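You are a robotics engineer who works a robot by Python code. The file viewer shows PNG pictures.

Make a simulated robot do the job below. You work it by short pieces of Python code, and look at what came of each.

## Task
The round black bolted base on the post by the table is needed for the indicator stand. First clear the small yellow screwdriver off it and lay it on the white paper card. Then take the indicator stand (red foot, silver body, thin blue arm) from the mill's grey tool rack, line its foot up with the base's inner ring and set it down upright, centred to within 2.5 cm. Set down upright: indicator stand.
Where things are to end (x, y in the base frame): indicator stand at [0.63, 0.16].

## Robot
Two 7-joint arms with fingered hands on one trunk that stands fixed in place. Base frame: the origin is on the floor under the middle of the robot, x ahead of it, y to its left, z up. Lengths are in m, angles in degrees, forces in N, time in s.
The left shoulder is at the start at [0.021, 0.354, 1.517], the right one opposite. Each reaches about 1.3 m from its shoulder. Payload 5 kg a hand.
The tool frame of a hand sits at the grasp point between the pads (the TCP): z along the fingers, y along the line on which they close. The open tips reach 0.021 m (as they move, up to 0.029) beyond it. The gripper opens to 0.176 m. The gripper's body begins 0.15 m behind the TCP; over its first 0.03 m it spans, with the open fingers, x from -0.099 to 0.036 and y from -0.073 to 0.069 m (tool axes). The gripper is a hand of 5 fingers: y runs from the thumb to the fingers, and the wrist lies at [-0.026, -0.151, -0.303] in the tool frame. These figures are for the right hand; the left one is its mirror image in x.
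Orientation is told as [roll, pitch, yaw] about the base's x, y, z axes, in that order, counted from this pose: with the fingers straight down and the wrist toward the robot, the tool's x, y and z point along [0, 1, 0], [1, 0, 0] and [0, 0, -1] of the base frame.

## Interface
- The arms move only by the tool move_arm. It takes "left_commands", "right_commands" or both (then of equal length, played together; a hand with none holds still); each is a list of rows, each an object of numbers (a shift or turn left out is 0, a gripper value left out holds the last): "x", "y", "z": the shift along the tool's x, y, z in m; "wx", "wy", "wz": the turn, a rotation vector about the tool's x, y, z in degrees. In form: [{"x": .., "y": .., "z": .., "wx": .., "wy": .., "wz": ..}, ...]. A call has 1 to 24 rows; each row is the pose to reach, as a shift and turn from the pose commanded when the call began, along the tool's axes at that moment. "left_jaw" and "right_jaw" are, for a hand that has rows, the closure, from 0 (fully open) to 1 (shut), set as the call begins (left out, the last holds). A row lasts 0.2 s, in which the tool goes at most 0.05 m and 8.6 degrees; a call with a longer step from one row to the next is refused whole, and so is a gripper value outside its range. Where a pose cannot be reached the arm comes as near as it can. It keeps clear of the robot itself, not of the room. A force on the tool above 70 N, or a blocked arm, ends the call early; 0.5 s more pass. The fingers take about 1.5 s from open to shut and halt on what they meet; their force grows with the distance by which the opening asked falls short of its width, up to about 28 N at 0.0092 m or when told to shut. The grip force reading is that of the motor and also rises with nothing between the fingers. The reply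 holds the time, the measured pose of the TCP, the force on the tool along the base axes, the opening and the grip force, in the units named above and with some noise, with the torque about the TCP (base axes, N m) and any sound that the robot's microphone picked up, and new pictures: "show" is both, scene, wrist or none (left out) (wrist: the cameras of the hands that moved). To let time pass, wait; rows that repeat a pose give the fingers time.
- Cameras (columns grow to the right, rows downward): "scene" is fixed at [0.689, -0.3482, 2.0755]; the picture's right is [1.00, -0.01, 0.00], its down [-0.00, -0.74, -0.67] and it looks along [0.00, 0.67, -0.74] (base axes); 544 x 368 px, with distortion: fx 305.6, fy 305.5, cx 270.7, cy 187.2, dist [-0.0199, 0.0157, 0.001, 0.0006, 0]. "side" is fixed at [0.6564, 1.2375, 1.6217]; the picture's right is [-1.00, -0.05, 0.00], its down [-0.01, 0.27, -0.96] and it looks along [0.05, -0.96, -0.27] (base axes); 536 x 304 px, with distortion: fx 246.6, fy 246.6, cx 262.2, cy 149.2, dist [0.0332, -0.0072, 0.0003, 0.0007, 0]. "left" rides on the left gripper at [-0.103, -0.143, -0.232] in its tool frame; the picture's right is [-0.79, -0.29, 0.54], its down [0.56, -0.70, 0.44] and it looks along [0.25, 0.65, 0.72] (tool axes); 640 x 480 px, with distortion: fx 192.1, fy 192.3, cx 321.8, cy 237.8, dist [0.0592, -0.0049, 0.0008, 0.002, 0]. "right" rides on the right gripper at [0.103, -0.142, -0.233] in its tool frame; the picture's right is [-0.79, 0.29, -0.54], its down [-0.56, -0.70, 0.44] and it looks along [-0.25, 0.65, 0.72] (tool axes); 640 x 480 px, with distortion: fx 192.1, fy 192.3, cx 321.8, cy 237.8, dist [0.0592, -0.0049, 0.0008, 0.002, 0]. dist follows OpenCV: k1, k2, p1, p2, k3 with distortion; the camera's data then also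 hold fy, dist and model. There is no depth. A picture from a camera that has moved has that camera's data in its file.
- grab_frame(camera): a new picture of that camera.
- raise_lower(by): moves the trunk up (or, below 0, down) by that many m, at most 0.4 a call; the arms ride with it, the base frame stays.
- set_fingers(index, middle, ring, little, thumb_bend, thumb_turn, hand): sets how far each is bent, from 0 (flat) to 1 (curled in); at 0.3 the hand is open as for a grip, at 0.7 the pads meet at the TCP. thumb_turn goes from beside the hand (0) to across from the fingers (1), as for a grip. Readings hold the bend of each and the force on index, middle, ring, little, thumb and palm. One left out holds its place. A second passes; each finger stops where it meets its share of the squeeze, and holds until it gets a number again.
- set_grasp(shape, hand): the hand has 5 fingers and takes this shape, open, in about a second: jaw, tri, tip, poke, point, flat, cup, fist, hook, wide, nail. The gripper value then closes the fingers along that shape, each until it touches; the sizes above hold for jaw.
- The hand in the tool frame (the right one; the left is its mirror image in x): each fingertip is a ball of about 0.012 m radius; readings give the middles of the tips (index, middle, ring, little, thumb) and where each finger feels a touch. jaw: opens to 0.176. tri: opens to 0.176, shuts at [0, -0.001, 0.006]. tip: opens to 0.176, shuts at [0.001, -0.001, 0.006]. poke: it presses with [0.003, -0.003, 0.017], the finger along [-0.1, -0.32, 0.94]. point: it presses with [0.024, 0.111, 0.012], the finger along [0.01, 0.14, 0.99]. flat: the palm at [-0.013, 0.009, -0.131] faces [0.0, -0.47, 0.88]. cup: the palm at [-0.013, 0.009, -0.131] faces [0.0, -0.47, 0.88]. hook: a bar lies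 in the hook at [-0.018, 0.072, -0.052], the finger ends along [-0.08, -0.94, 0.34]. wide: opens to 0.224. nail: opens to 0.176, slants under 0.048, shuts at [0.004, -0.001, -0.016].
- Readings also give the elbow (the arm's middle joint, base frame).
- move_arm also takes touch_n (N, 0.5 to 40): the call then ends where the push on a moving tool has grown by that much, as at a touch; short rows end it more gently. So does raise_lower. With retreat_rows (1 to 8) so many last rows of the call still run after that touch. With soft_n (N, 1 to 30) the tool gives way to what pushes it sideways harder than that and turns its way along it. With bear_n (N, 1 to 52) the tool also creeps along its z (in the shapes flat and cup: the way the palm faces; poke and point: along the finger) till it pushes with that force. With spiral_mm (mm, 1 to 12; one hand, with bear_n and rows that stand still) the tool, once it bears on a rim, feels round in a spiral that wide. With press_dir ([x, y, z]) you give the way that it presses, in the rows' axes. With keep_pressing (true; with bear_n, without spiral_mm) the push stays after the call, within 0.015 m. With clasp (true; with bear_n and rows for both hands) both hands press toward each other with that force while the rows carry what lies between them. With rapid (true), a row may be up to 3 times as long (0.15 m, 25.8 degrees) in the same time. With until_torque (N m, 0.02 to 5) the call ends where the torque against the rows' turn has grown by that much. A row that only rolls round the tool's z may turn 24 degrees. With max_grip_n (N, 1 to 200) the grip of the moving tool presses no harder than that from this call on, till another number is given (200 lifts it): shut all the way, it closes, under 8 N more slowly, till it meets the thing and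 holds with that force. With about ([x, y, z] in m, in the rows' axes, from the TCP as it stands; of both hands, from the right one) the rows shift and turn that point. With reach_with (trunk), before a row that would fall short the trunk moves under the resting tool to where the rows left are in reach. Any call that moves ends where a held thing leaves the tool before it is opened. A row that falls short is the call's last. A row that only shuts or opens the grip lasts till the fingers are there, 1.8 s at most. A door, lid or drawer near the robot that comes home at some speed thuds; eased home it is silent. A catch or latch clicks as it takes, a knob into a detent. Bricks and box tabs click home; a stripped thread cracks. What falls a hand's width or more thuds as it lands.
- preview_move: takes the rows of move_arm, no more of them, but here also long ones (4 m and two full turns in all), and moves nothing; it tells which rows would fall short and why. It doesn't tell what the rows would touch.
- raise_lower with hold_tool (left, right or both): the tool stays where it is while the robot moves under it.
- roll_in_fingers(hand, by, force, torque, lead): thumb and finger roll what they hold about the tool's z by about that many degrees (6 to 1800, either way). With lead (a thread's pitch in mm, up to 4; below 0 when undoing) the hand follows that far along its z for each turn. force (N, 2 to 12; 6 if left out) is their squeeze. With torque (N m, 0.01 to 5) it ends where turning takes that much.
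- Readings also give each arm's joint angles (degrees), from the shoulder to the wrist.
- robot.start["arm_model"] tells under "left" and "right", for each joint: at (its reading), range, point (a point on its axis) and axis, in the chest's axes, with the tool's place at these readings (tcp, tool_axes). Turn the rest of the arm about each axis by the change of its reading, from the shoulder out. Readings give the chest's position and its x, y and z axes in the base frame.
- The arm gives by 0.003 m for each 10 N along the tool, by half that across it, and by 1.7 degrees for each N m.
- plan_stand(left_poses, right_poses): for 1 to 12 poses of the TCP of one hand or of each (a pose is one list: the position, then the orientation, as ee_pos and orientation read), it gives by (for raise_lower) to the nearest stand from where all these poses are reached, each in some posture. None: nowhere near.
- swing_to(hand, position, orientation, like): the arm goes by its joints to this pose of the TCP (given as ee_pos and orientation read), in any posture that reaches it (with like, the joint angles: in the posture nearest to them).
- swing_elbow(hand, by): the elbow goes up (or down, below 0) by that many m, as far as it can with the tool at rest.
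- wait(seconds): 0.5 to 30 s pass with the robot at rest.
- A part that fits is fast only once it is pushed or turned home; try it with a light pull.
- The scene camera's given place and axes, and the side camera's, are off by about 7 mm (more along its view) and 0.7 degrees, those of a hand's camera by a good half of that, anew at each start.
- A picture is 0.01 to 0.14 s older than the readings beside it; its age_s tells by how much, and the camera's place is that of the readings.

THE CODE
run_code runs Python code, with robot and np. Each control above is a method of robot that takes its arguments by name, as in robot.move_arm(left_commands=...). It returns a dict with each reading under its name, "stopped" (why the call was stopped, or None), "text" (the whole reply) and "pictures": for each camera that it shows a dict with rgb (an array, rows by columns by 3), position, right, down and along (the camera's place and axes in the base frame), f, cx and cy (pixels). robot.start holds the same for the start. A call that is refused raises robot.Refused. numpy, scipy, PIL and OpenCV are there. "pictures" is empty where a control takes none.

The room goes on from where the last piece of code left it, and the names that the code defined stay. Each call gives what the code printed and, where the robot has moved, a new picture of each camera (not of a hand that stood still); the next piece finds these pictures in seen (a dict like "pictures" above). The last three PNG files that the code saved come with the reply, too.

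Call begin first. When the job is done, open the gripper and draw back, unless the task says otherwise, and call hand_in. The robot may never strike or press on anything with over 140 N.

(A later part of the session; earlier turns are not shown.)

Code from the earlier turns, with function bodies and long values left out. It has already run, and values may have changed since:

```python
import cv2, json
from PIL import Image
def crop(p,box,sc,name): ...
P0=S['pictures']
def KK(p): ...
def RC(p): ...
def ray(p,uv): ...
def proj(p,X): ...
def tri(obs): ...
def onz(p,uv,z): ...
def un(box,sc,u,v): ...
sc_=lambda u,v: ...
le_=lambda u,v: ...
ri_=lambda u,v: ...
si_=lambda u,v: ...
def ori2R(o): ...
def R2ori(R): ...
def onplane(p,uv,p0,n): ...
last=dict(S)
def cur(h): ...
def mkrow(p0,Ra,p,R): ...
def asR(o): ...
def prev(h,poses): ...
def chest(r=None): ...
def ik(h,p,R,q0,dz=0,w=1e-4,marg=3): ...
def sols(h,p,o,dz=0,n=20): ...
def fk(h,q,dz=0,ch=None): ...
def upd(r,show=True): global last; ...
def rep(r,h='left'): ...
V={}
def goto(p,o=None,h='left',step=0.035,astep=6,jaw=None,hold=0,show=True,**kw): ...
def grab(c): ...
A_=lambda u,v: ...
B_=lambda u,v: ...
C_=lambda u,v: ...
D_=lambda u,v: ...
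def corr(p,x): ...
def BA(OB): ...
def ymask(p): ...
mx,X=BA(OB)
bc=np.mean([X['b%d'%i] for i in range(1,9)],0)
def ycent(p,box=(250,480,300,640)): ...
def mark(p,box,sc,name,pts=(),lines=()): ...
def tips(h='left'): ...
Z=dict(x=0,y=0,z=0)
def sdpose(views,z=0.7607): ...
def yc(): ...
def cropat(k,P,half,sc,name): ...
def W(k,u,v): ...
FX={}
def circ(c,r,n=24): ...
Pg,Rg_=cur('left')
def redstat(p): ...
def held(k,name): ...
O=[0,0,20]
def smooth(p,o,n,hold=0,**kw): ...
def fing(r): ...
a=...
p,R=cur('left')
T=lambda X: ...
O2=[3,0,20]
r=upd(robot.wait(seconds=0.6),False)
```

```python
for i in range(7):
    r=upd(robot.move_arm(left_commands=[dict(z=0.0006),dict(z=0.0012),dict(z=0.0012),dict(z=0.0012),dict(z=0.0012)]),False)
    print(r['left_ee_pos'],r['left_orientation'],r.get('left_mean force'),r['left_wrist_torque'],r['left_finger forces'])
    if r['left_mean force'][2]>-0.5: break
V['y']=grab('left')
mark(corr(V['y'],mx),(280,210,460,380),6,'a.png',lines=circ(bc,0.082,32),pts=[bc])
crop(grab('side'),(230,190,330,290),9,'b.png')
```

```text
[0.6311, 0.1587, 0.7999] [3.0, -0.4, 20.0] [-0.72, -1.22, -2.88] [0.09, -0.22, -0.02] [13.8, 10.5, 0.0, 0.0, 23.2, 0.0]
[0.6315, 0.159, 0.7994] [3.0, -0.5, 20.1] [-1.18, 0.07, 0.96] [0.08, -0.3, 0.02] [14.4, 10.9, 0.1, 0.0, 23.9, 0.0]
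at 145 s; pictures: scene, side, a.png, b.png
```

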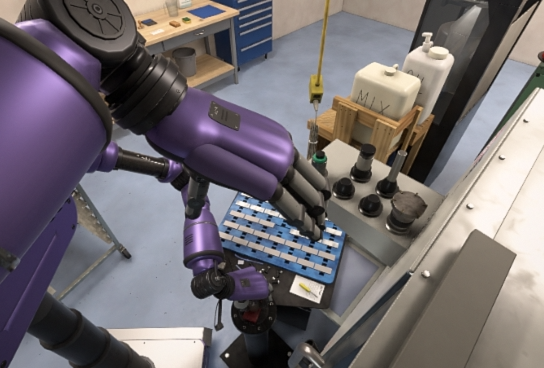

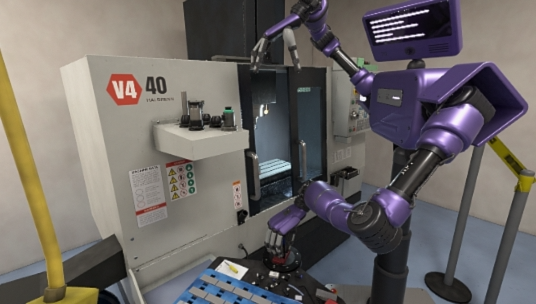

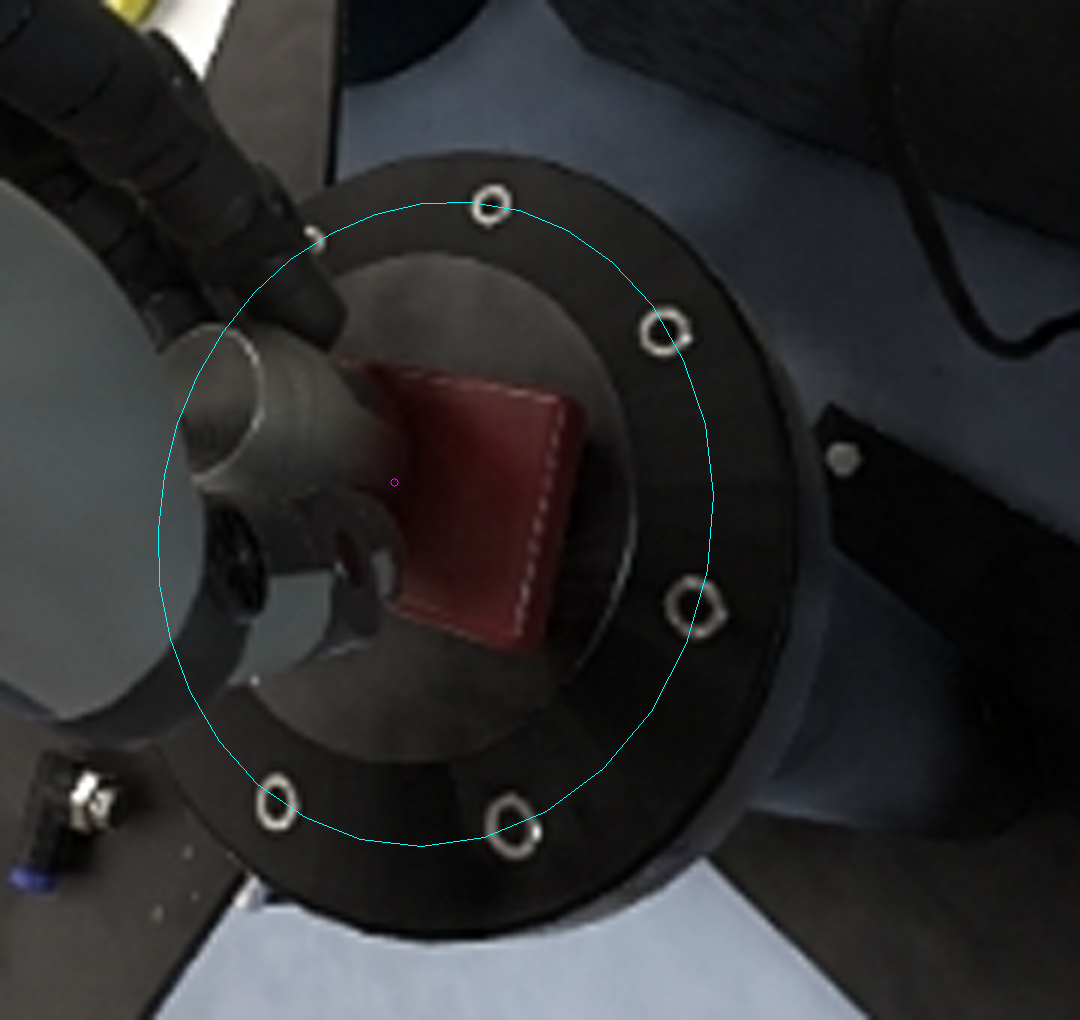

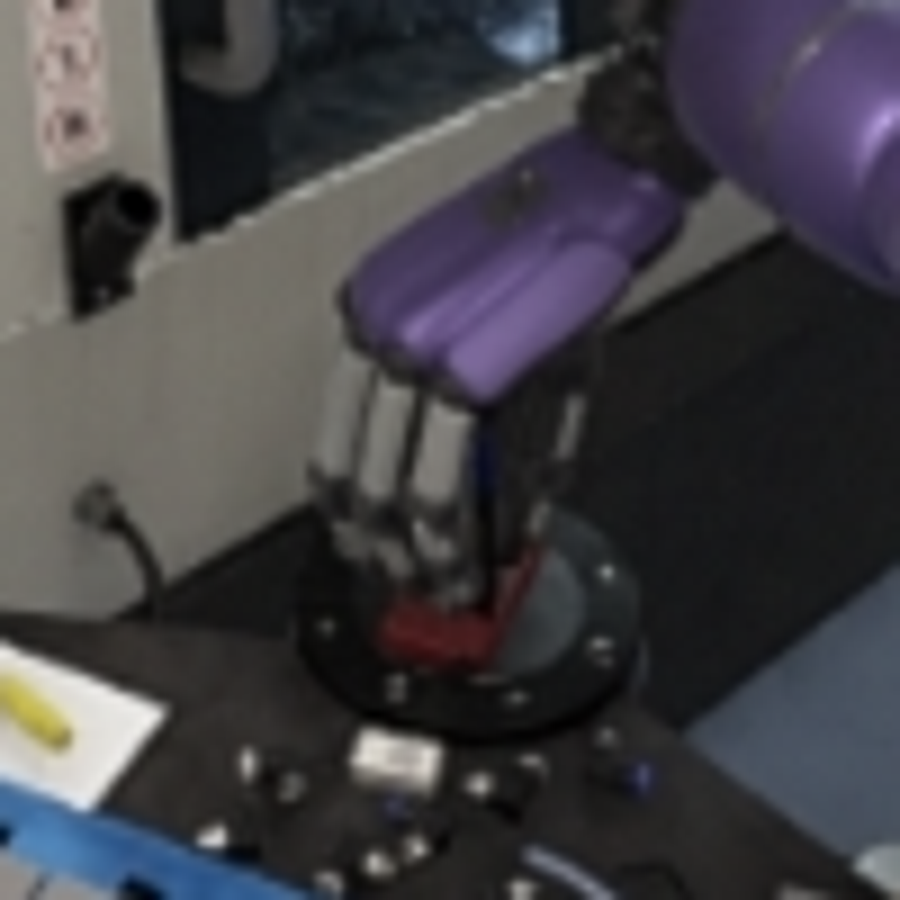

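```python
r=upd(robot.move_arm(left_commands=[Z]*5,left_jaw=0.7))
r=upd(robot.move_arm(left_commands=[Z]*5,left_jaw=0.42))
print(last['left_fingertips'])
assert max(r['left_finger forces'])<1
p,R=cur('left')
r=goto(p+[0,0,0.15],[0,0,20],step=0.012,touch_n=5)
V['z1']=grab('left')
mark(corr(V['z1'],mx),(290,220,470,390),6,'a.png',lines=circ(bc,0.082,32),pts=[bc])
crop(grab('side'),(230,190,330,290),9,'b.png')
```

```text
t 147.6 stop: None
   ee_pos [0.6339, 0.1607, 0.8016];   orientation [2.9, -0.6, 20.1];   contact_force [-0.8, 0.4, -0.7];   wrist_torque [0.0, -0.02, 0.0];   gripper_width 0.0506;   grasp_force 0.1;   finger forces [0.0, 0.0, 0.0, 0.0, 0.0, 0.0];   joint angles [45.3, 27.8, -87.1, 103.6, 9.4, -90.8, 99.5];   elbow [0.348, 0.5529, 1.1965]; chest [0.0229, 0.0005, 1.5191]
  EXTRA ["left joints allow a turn about the tool's z of: [80.0, -90.0]"]
t 149.4 stop: None
   ee_pos [0.634, 0.1607, 0.8016];   orientation [2.9, -0.6, 20.1];   contact_force [0.6, 0.3, -0.4];   wrist_torque [0.0, -0.01, 0.01];   gripper_width 0.1013;   grasp_force 0.0;   finger forces [0.1, 0.1, 0.1, 0.0, 0.0, 0.0];   joint angles [45.3, 27.8, -87.1, 103.6, 9.4, -90.8, 99.5];   elbow [0.348, 0.5529, 1.1965]; chest [0.0229, 0.0005, 1.5191]
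  EXTRA ["left joints allow a turn about the tool's z of: [80.0, -90.0]"]
[[-0.0109, 0.0634, 0.0069], [0.0183, 0.0634, 0.0072], [0.0479, 0.064, 0.0], [0.0758, 0.0678, -0.0216], [0.0002, -0.0647, 0.0064]]
t 155.9 stop: None
   ee_pos [0.6338, 0.1573, 0.9483];   orientation [-0.1, 0.8, 19.9];   contact_force [0.5, -0.4, 0.1];   wrist_torque [-0.01, 0.0, -0.02];   gripper_width 0.1013;   grasp_force 0.1;   finger forces [0.0, 0.0, 0.1, 0.1, 0.0, 0.1];   joint angles [51.0, 31.6, -79.9, 117.4, 18.6, -100.0, 96.6];   elbow [0.3688, 0.585, 1.2454]; chest [0.023, 0.0006, 1.5192]
  EXTRA ["left joints allow a turn about the tool's z of: [260.0, -70.0]"]
at 156 s; pictures: scene, left, side, a.png, b.png
```

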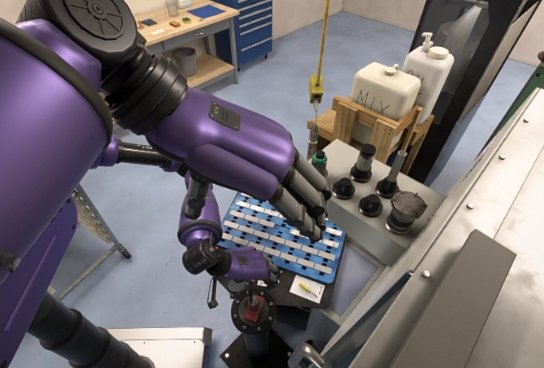

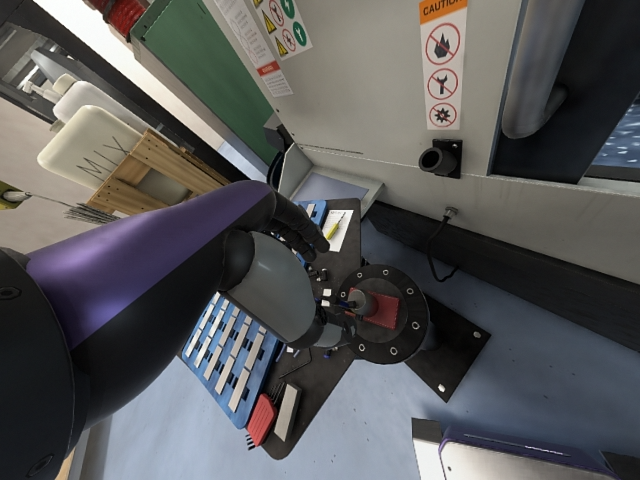

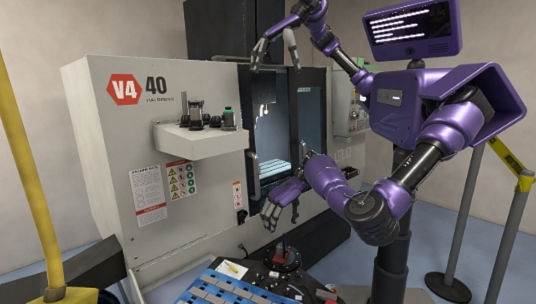

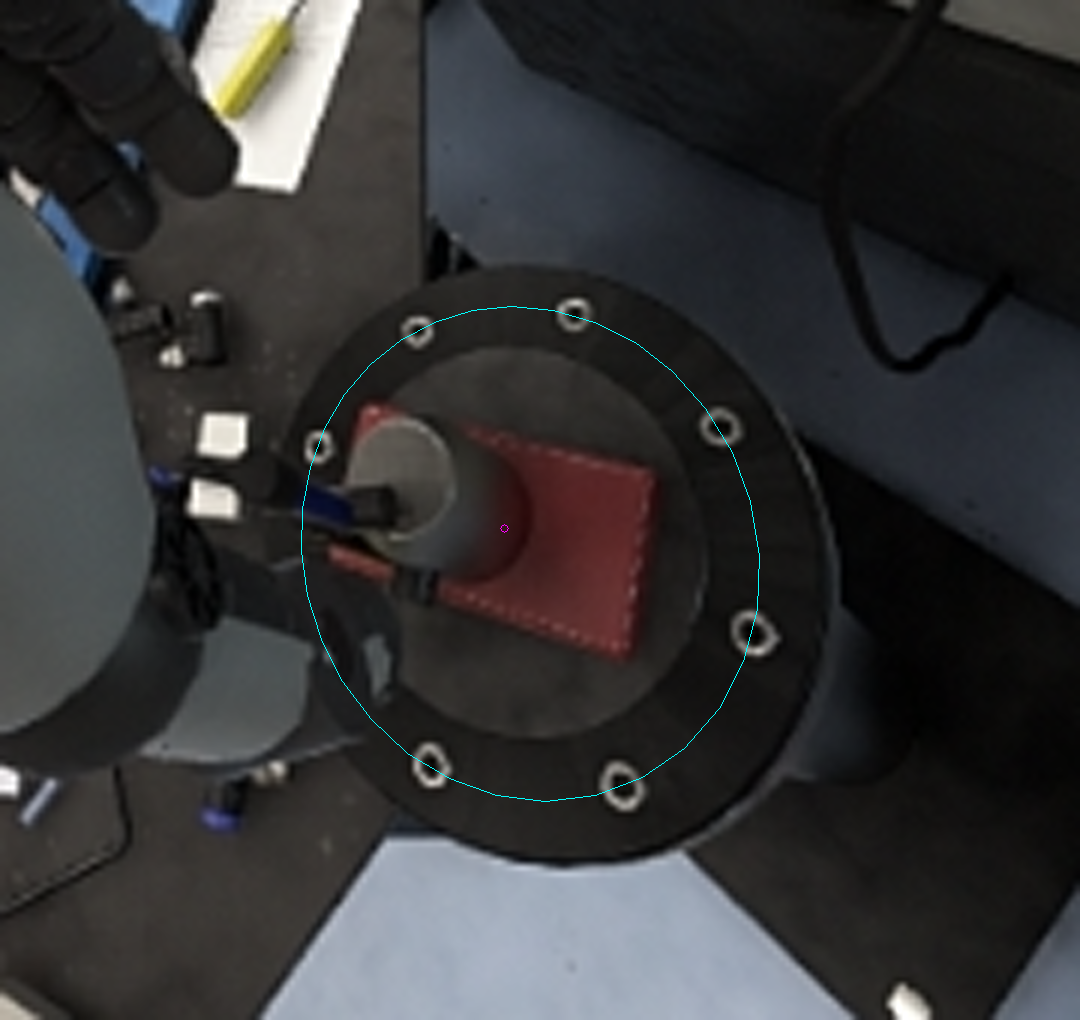

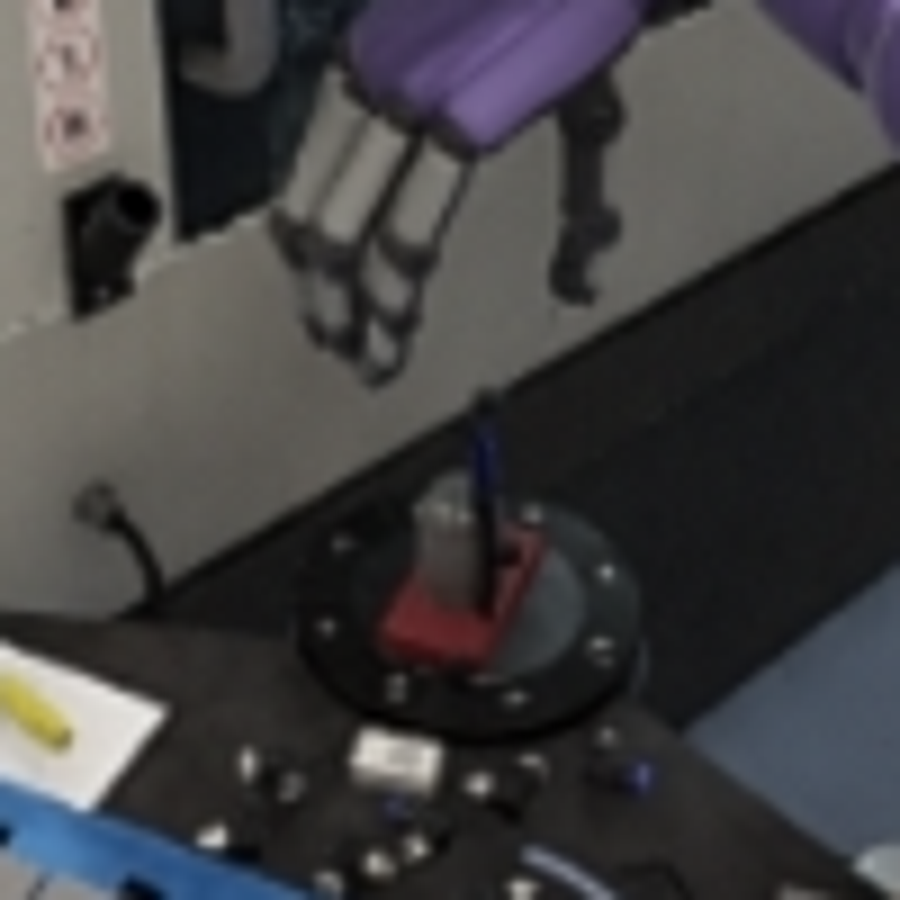

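```python
pz=corr(V['z1'],mx)
cs=np.array([onz(pz,un((290,220),6,*uv),0.765) for uv in [(364,404),(655,470),(627,657),(328,553)]])
bs=np.array([onz(pz,un((290,220),6,*uv),0.7528) for uv in [(417,331),(623,785),(574,314),(432,765),(318,445),(754,633)]])
print('foot corners',cs,'centre',cs.mean(0),'base centre same view',bs.mean(0),'offset',np.linalg.norm((cs.mean(0)-bs.mean(0))[:2]),'to goal',np.linalg.norm(cs.mean(0)[:2]-[0.63,0.16]))
r=goto([0.62,0.26,1.0],[0,0,12],step=0.025,show=False);assert not r['stopped']
r=goto([0.58,0.36,1.05],[0,0,10],step=0.025,jaw=0.0,hold=2)
r=upd(robot.wait(seconds=3),False)
V['z2']=grab('left');sN=grab('scene');dN=grab('side')
up=lambda p,b,s:cv2.resize(np.asarray(p['rgb'])[b[1]:b[3],b[0]:b[2]],None,fx=s,fy=s,interpolation=cv2.INTER_CUBIC)
Image.fromarray(np.hstack([up(V['a'],(340,170,550,440),3),up(V['z2'],(340,170,550,440),3)])).save('a.png')
Image.fromarray(np.hstack([up(P0['scene'],(195,105,445,345),3),up(sN,(195,105,445,345),3)])).save('b.png')
crop(dN,(200,220,330,304),8,'c.png')
```

```text
foot corners [[0.6755 0.2014 0.765 ]
 [0.6372 0.0994 0.765 ]
 [0.5827 0.1201 0.765 ]
 [0.6226 0.2214 0.765 ]] centre [0.6295 0.1606 0.765 ] base centre same view [0.6273 0.1562 0.7528] offset 0.004928637917907163 to goal 0.0007783054952444148
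t 159.1 stop: None
   ee_pos [0.5798, 0.3573, 1.0465];   orientation [0.1, -0.1, 10.4];   contact_force [-0.4, -1.1, 0.6];   wrist_torque [0.03, 0.04, -0.01];   gripper_width 0.1679;   grasp_force 0.1;   finger forces [0.0, 0.0, 0.0, 0.0, 0.0, 0.0];   joint angles [53.0, 63.1, -74.2, 137.2, 28.5, -85.0, 83.9];   elbow [0.2314, 0.7837, 1.3735]; chest [0.0226, 0.0003, 1.52]
  EXTRA ["left joints allow a turn about the tool's z of: [250.0, -80.0]"]
at 163 s; pictures: scene, left, side, a.png, b.png, c.png
```

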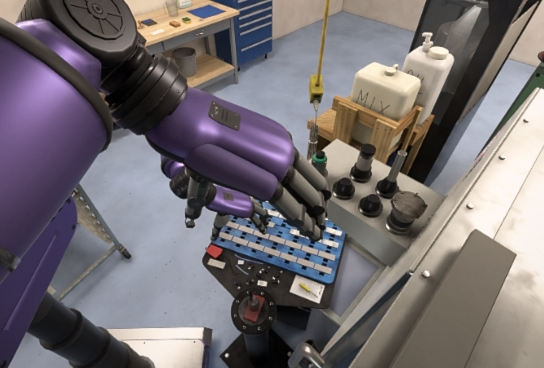

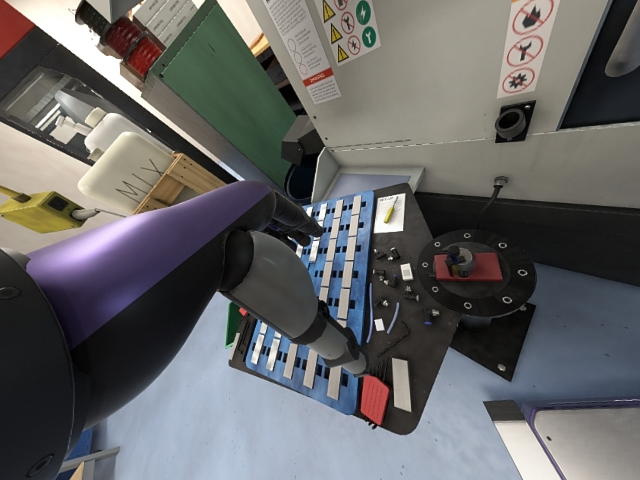

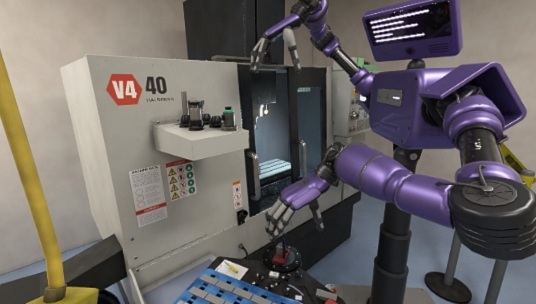

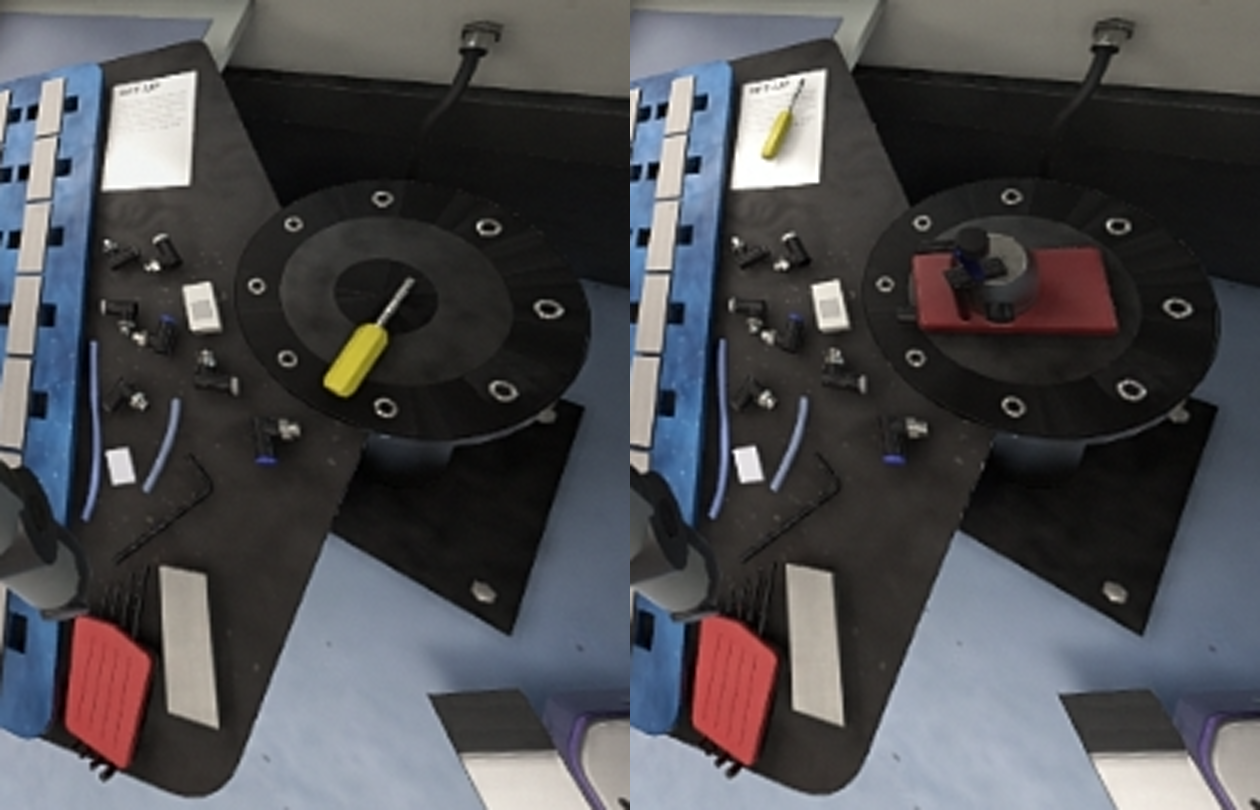

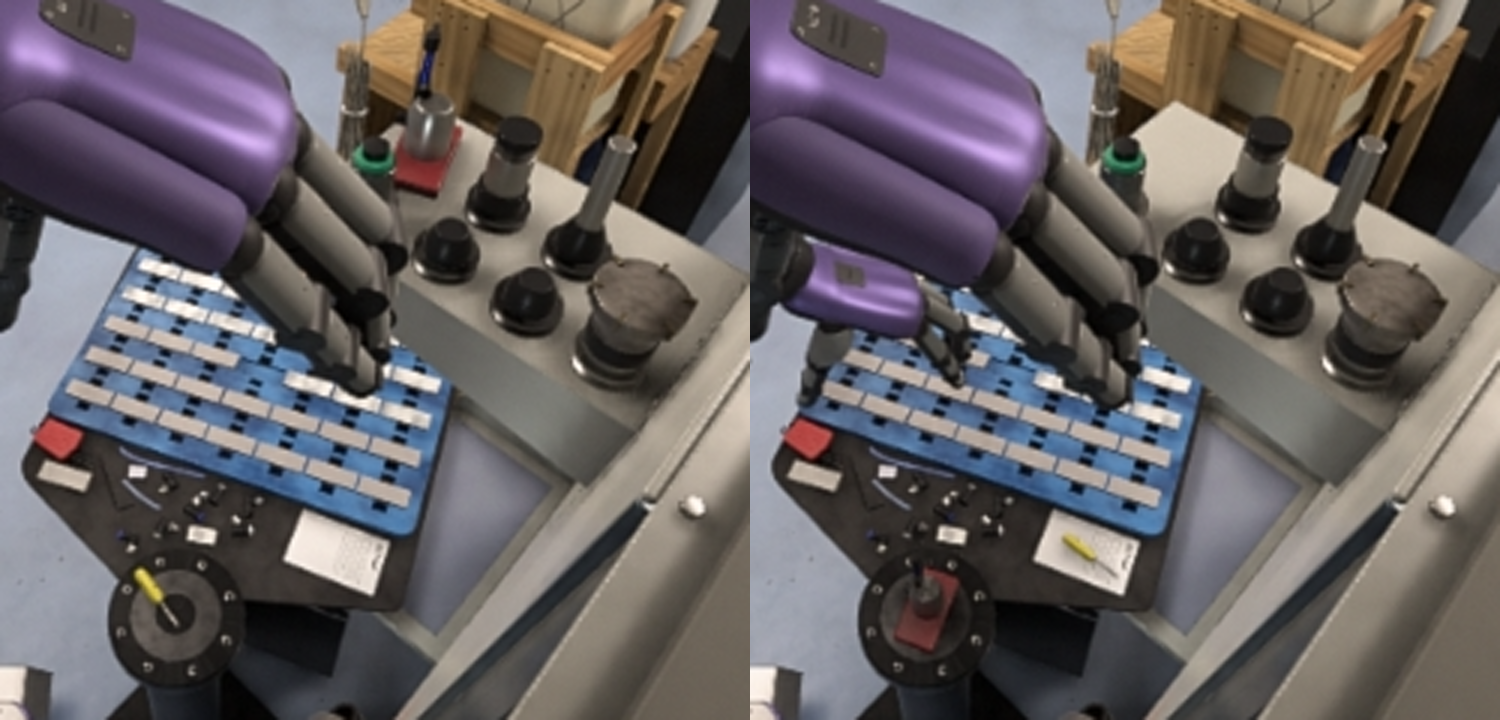

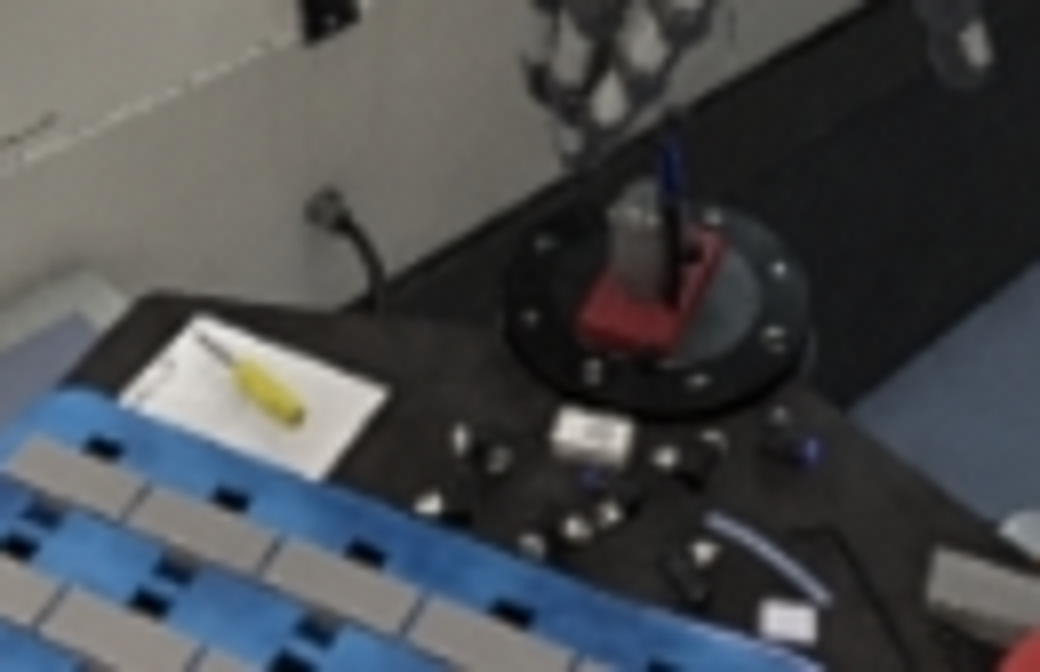

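Request:
hand_in()

```text
Handed in.
```

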